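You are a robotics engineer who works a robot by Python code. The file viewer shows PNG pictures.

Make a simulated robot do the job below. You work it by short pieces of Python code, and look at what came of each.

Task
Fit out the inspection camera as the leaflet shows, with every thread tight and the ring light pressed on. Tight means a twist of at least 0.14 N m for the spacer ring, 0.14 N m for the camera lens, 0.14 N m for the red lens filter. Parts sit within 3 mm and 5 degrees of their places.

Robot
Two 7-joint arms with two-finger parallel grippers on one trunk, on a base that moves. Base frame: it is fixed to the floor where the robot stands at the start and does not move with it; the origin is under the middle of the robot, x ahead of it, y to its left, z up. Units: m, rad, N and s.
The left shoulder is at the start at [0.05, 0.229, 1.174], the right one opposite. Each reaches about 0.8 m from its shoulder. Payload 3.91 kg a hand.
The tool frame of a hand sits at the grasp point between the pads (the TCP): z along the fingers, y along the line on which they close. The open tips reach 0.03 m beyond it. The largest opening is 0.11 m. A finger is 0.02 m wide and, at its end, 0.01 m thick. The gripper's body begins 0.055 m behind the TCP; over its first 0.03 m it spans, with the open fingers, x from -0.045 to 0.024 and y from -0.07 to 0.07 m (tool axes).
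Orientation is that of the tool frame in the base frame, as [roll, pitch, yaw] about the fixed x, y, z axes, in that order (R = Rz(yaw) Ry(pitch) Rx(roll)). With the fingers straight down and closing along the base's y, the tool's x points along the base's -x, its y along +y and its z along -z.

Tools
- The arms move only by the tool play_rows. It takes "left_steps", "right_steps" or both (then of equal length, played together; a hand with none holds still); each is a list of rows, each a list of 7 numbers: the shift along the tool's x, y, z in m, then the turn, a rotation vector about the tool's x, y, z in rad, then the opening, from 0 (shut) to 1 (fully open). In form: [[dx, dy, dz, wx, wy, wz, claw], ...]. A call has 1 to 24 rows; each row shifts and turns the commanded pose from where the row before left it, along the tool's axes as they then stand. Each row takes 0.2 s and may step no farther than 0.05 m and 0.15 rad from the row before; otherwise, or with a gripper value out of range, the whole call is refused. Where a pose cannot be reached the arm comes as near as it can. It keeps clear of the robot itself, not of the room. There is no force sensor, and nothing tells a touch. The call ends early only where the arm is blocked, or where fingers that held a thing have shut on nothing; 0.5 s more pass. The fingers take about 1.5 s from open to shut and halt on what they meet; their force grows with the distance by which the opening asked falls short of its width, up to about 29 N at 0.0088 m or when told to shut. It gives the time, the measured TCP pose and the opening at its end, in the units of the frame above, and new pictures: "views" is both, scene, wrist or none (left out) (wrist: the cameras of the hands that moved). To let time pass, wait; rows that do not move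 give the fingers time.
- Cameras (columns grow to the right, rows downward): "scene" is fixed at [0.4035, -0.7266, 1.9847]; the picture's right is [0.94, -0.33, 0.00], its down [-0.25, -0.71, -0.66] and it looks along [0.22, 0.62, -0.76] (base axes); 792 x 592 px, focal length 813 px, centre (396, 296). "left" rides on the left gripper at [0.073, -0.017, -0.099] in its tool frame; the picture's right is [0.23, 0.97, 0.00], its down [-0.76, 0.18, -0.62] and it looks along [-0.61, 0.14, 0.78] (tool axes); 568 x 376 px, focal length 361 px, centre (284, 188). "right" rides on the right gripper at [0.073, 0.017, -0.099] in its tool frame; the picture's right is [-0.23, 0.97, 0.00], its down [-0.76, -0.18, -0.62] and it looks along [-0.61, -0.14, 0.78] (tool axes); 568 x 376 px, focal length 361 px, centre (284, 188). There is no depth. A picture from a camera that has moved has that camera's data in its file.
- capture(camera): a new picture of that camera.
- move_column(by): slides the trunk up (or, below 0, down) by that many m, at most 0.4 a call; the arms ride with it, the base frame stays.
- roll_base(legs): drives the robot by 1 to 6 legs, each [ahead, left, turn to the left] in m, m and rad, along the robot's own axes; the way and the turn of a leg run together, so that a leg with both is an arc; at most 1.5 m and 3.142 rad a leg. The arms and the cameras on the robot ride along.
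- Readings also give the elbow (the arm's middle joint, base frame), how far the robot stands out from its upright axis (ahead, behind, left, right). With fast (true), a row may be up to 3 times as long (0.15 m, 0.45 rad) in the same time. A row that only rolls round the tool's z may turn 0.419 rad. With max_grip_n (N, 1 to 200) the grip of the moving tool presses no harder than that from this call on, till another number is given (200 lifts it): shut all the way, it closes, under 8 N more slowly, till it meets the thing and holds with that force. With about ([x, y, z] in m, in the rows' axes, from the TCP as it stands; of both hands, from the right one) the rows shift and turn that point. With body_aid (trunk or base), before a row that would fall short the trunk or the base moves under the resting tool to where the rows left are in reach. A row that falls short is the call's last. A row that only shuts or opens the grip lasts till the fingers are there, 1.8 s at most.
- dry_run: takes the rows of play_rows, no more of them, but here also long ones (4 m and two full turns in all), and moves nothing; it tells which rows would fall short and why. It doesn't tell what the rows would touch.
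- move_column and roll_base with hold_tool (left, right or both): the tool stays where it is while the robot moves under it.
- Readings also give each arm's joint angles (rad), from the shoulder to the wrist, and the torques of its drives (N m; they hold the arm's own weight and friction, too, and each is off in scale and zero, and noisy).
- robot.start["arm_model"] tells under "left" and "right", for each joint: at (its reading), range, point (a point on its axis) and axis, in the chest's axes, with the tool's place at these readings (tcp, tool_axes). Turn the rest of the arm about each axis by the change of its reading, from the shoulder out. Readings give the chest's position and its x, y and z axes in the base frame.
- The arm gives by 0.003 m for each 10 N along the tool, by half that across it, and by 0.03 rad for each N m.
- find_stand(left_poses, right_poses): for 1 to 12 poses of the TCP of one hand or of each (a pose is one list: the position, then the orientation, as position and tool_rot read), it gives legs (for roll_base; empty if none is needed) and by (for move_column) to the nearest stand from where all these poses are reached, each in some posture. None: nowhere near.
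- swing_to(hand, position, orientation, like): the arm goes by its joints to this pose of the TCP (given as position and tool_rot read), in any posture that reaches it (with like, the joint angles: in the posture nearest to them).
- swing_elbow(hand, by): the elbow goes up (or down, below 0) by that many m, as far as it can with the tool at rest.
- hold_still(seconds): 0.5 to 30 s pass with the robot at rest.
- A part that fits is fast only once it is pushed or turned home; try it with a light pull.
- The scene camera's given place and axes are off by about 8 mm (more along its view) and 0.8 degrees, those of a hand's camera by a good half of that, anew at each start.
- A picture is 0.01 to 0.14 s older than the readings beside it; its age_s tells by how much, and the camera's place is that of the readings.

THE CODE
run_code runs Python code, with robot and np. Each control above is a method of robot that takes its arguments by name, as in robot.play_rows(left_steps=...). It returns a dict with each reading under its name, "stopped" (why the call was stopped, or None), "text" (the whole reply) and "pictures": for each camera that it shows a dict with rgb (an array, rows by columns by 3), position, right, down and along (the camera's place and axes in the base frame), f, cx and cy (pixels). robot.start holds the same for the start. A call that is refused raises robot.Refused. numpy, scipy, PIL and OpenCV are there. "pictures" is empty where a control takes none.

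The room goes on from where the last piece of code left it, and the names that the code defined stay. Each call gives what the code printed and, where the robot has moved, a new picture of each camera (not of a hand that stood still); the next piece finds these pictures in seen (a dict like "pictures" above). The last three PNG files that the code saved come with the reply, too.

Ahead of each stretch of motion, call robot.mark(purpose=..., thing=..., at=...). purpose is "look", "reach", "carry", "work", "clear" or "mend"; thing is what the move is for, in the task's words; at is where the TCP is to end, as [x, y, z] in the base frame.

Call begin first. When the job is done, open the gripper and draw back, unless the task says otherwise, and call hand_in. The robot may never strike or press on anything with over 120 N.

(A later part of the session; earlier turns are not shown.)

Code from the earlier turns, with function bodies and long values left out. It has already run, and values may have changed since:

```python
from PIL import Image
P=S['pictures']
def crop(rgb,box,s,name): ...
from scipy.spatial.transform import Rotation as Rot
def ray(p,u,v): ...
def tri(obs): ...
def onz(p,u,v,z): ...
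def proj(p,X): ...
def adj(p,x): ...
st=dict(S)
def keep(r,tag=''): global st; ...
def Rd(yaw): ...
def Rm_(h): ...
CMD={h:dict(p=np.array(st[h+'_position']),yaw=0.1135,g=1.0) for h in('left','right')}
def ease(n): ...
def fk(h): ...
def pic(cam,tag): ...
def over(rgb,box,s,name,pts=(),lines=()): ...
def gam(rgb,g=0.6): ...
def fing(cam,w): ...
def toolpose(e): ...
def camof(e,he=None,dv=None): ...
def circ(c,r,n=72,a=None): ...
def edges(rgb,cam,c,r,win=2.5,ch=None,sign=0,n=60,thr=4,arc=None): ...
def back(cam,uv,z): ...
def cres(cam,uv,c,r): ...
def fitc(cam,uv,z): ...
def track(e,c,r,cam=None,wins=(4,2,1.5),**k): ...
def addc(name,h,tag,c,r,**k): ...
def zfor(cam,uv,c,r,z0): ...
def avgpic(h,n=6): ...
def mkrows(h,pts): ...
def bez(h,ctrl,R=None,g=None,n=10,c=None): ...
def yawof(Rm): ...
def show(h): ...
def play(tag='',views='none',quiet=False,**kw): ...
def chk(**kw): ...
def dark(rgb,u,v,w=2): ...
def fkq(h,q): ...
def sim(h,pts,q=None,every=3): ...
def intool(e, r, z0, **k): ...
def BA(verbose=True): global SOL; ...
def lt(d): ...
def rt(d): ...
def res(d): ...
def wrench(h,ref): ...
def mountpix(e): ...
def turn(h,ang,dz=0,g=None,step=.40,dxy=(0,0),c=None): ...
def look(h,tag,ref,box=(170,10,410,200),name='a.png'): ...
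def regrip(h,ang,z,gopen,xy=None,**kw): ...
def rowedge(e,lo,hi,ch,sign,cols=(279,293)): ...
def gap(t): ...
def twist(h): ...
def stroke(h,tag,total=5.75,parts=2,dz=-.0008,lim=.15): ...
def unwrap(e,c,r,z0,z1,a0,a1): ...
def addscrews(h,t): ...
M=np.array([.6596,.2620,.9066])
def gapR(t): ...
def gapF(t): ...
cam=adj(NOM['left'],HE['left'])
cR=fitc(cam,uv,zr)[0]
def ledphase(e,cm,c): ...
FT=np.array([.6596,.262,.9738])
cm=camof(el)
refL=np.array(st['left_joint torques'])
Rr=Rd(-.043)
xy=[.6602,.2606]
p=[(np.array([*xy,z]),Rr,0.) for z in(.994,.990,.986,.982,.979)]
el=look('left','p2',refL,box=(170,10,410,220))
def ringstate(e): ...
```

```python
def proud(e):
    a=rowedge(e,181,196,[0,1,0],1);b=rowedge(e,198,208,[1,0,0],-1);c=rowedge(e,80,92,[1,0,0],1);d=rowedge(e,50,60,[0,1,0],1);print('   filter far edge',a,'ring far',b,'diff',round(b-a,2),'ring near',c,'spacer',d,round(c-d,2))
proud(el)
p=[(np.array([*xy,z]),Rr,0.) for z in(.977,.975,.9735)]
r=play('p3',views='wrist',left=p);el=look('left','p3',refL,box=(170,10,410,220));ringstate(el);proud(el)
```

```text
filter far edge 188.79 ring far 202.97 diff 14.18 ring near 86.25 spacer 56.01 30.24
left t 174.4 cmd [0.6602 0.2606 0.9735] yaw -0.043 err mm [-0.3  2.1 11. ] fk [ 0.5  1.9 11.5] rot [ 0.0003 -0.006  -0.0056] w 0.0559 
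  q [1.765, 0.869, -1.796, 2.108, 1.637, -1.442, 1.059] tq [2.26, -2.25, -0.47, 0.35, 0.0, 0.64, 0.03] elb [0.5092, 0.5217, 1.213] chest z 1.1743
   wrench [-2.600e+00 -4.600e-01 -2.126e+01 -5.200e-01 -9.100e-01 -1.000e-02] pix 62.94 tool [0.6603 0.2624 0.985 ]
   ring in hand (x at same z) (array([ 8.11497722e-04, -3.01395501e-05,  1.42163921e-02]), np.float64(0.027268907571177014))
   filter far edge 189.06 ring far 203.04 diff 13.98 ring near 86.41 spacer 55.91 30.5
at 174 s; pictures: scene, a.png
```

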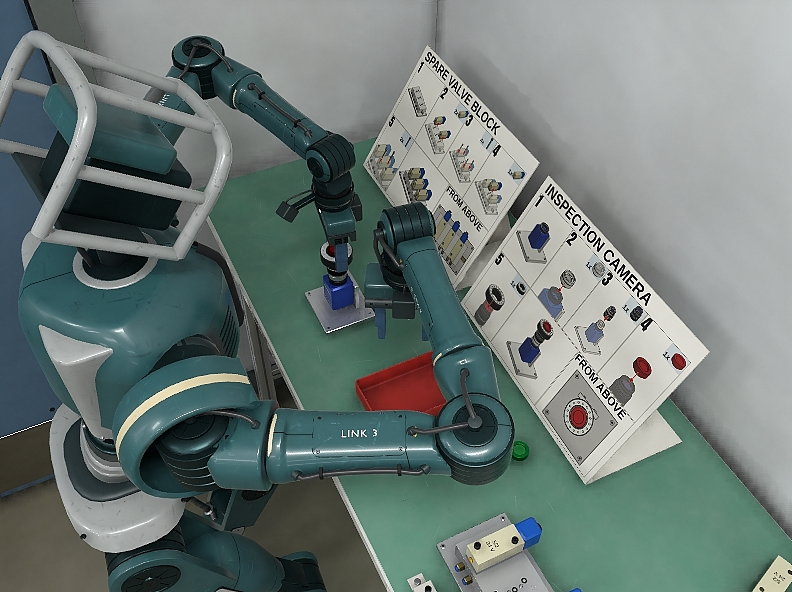

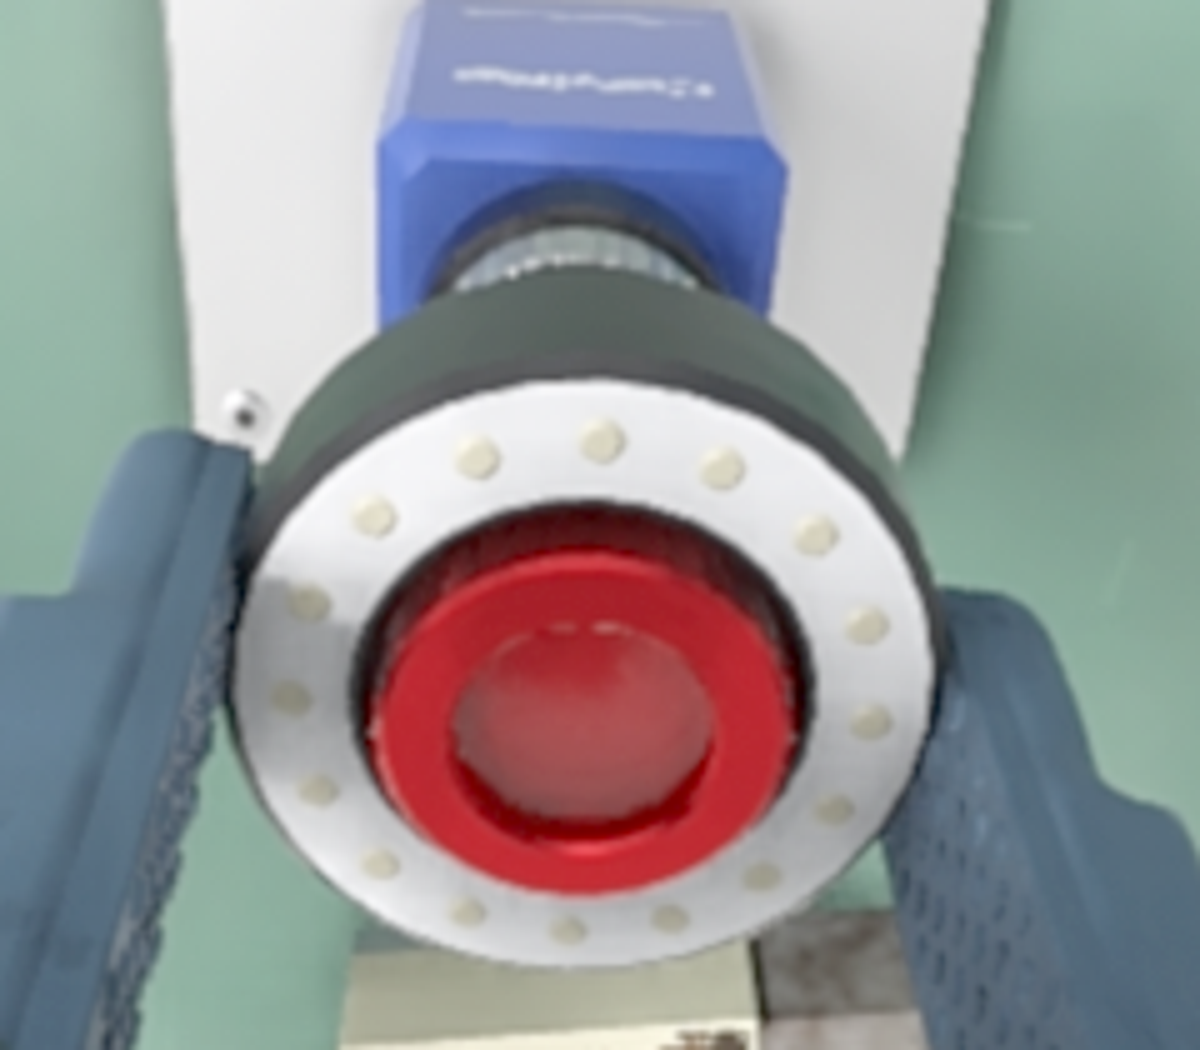

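```python
p=[(np.array([*xy,z]),Rr,0.) for z in(.978,.982,.985,.9865)]
r=play('p4',views='wrist',left=p);el=look('left','p4',refL,box=(170,10,410,220));ringstate(el);proud(el)
```

```text
left t 175.4 cmd [0.6602 0.2606 0.9865] yaw -0.043 err mm [-0.1  2.3 -1.9] fk [ 0.2  1.4 -1.3] rot [-0.0006 -0.001  -0.0076] w 0.0561 
  q [1.766, 0.871, -1.791, 2.11, 1.644, -1.445, 1.058] tq [12.88, -0.43, 5.06, -0.72, 0.28, -0.32, 0.04] elb [0.5092, 0.5217, 1.213] chest z 1.1737
   wrench [-4.18  5.84  5.41 -0.97 -0.51  0.  ] pix 63.28 tool [0.6605 0.2623 0.9854]
   ring in hand (x at same z) (array([ 7.42106841e-04, -1.36202284e-05,  1.42163921e-02]), np.float64(0.027343997671951194))
   filter far edge 189.06 ring far 203.36 diff 14.3 ring near 86.36 spacer 56.44 29.92
at 175 s; pictures: scene, a.png
```

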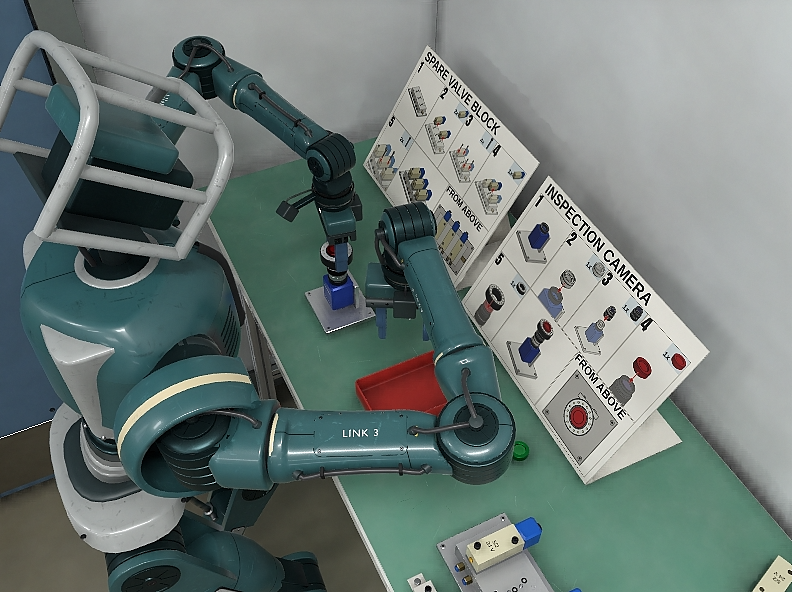

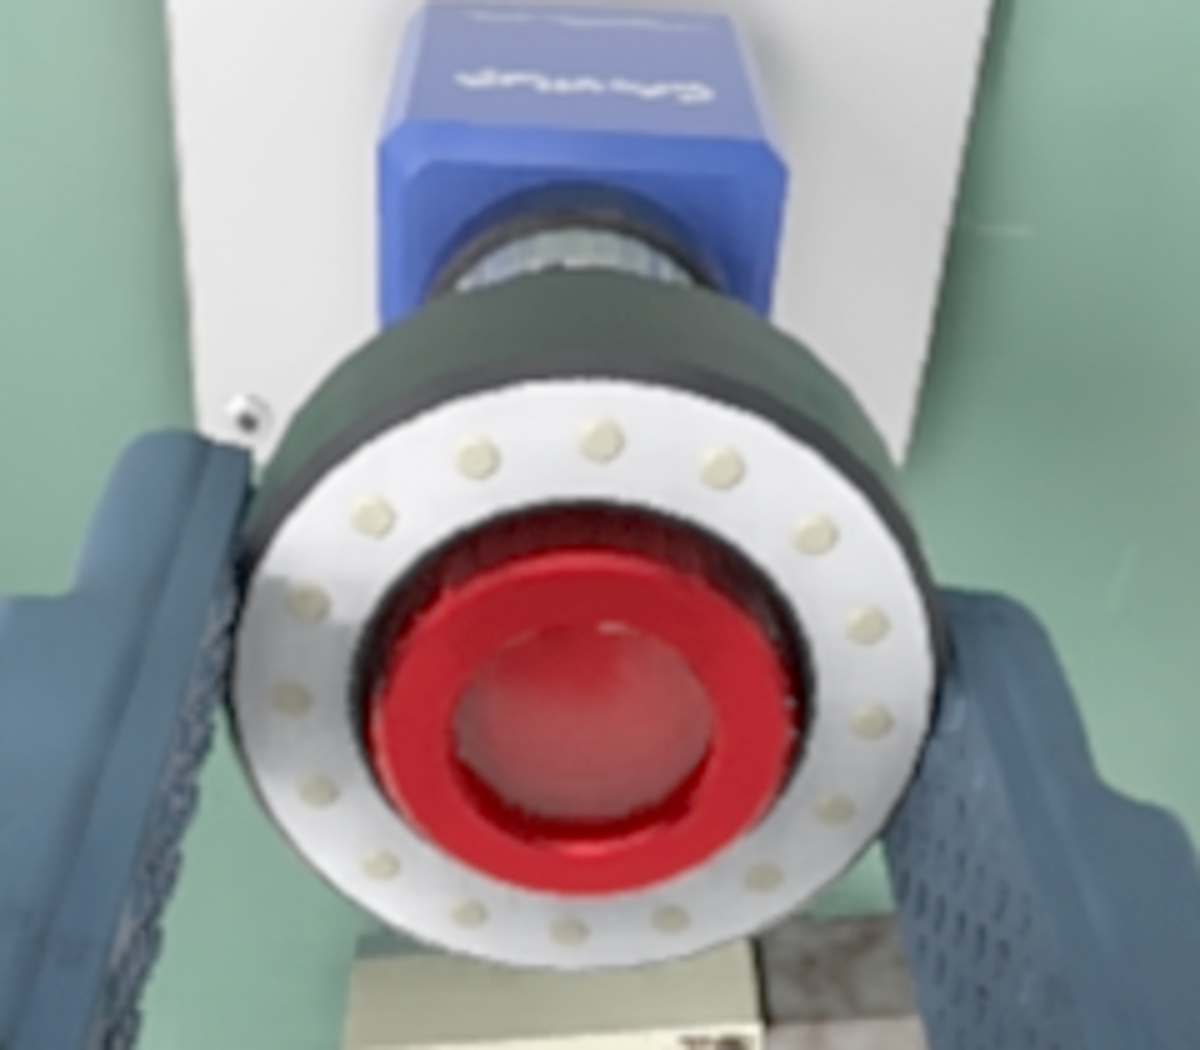

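```python
print('filter proud by',cR[2]-zfor(cam,(286,189.06),cR,.0158,.01))
robot.mark(purpose='clear',thing='ring light',at=[.62,.27,1.10])
p=[(np.array([*xy,.9835]),Rr,0.),(np.array([*xy,.9835]),Rr,.8)]
p+=bez('left',[[xy[0],xy[1],1.07],[.62,.27,1.10]],g=1.0,n=7,c=p[-1]);chk(left=p)
r=play('end',views='both',left=p)
el=pic('left','end');el['rgb']=avgpic('left',4);cm=camof(el)
uv,c,rr=track(el,np.array([.6596,.262,.9706]),.0274,ch=[0,1,0],sign=-1,thr=15);print('ring light',c,rr,'LED',ledphase(el,cm,c))
over(gam(el['rgb']),(170,10,390,190),5,'a.png')
s2=pic('scene','end')['rgb'];crop(s2,(280,190,450,350),6,'b.png')
Image.fromarray(np.abs(s2.astype(int)-P['scene']['rgb']).clip(0,85).astype(np.uint8)*3).save('c.png')
```

```text
filter proud by 0.0040197609948522065
left 9 max step 0.0244 0.0
every row is in reach
left t 178.0 cmd [0.62 0.27 1.1 ] yaw -0.043 err mm [ 0.1  1.6 -0.5] fk [-0.9  2.6 -0.2] rot [-0.0016  0.0001 -0.0036] w 0.1082 
  q [1.995, 0.955, -1.623, 2.183, 1.943, -1.669, 1.08] tq [9.3, -2.54, 3.45, -1.55, 0.08, -0.01, 0.03] elb [0.4774, 0.5331, 1.2518] chest z 1.1734
ring light [0.6589466  0.26206037 0.9706    ] 0.027405976816867916 LED 6.900262907917324
at 178 s; pictures: scene, left, a.png, b.png, c.png
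```

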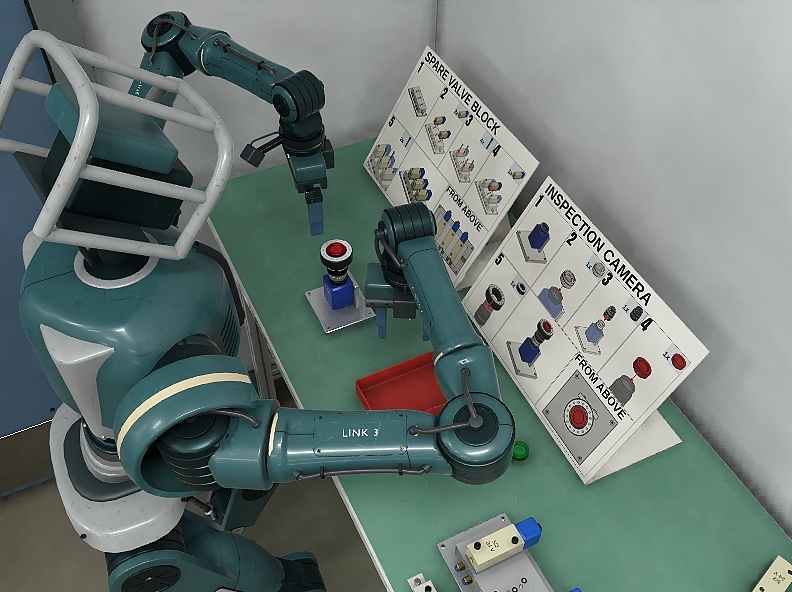

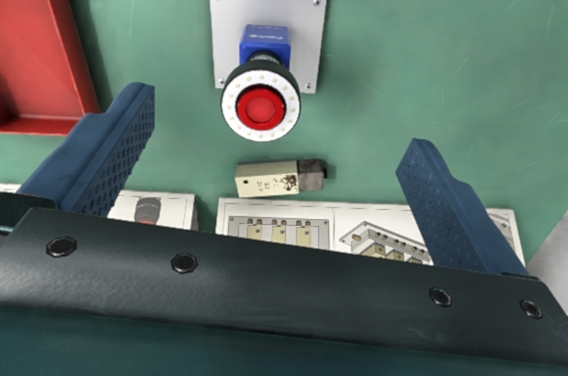

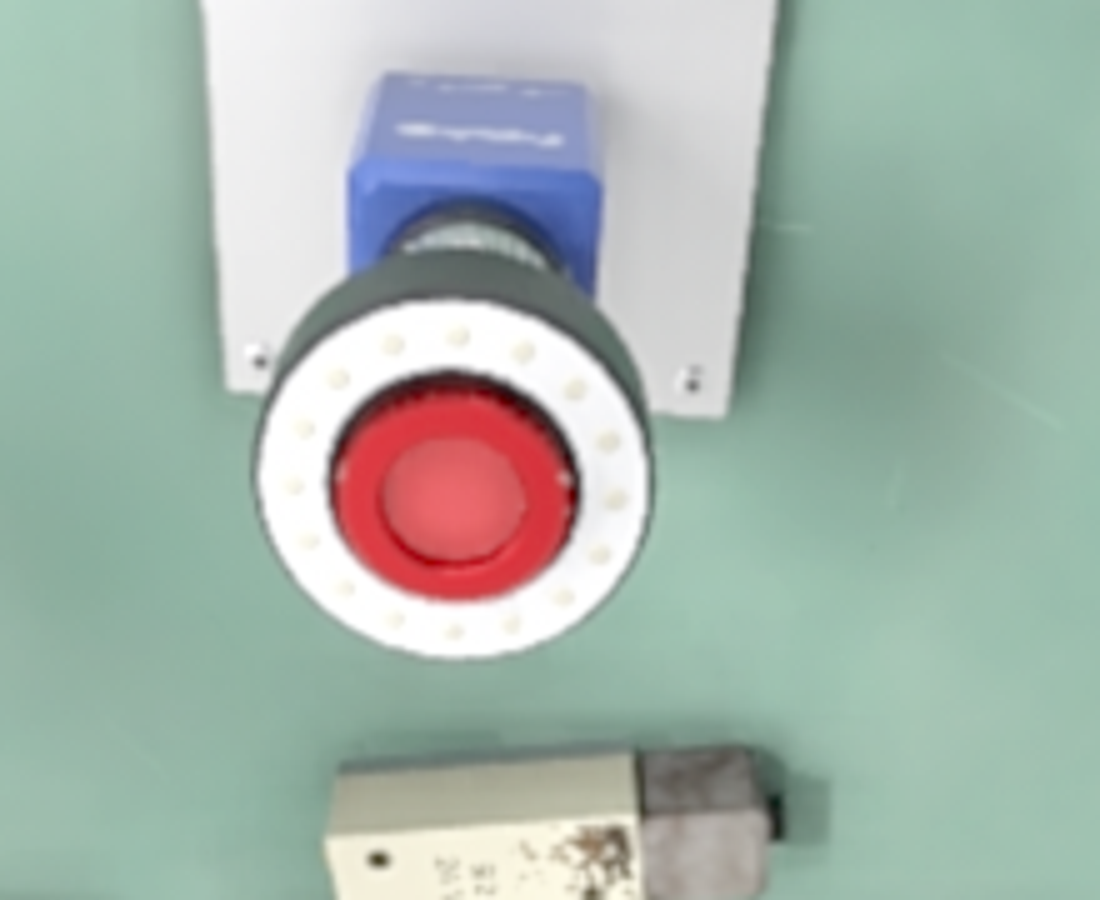

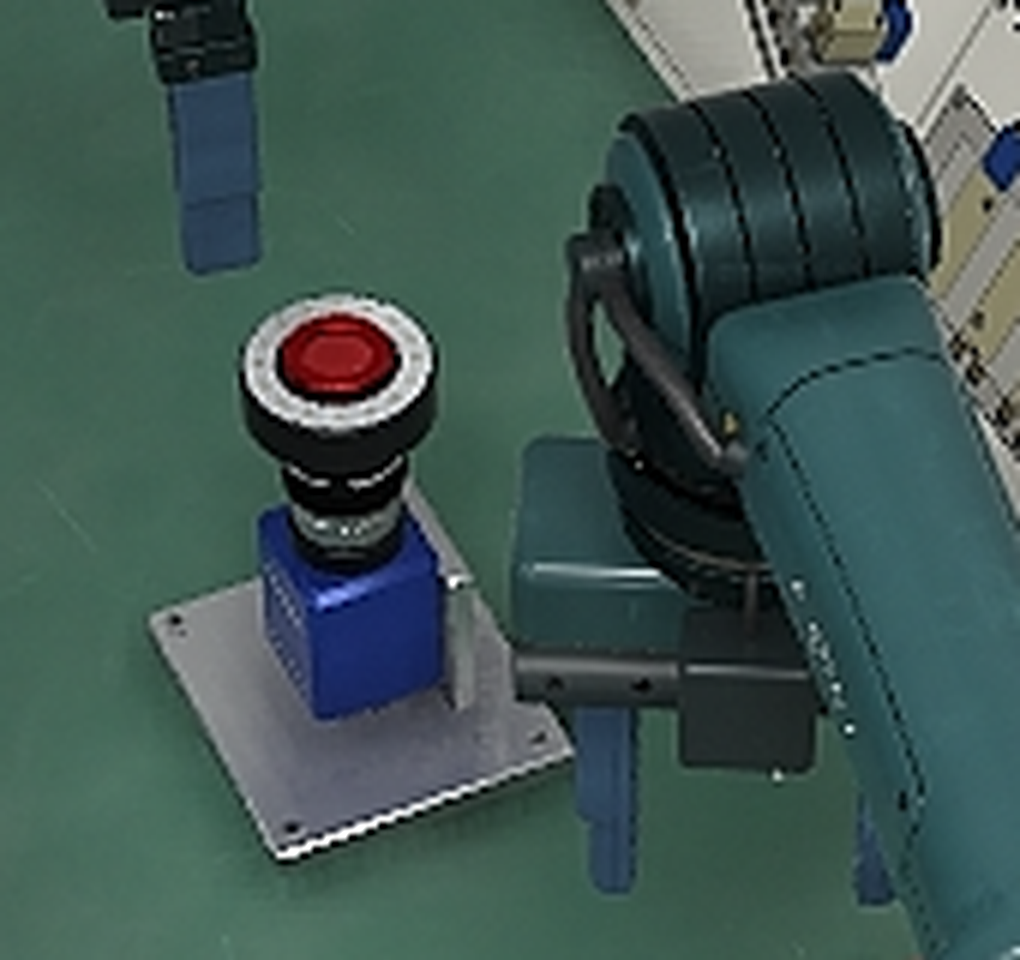

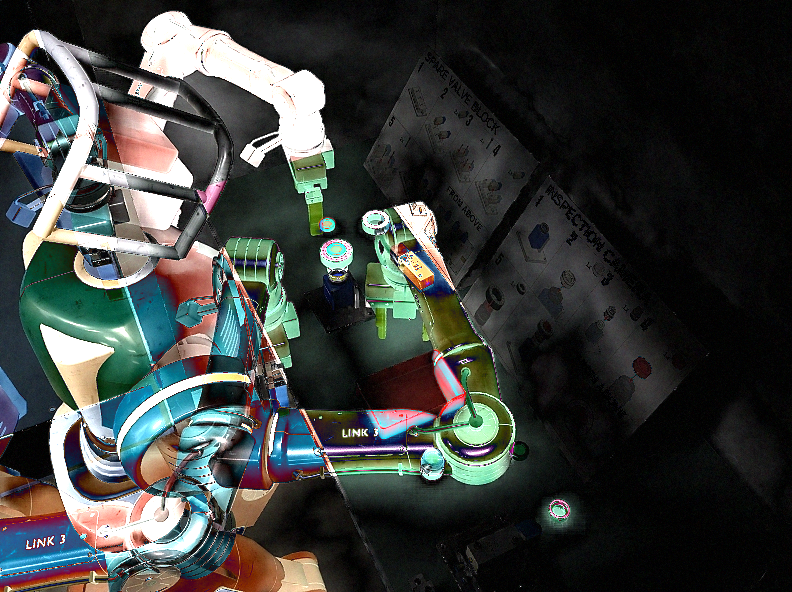

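Request:
hand_in()

```text
Handed in.
```

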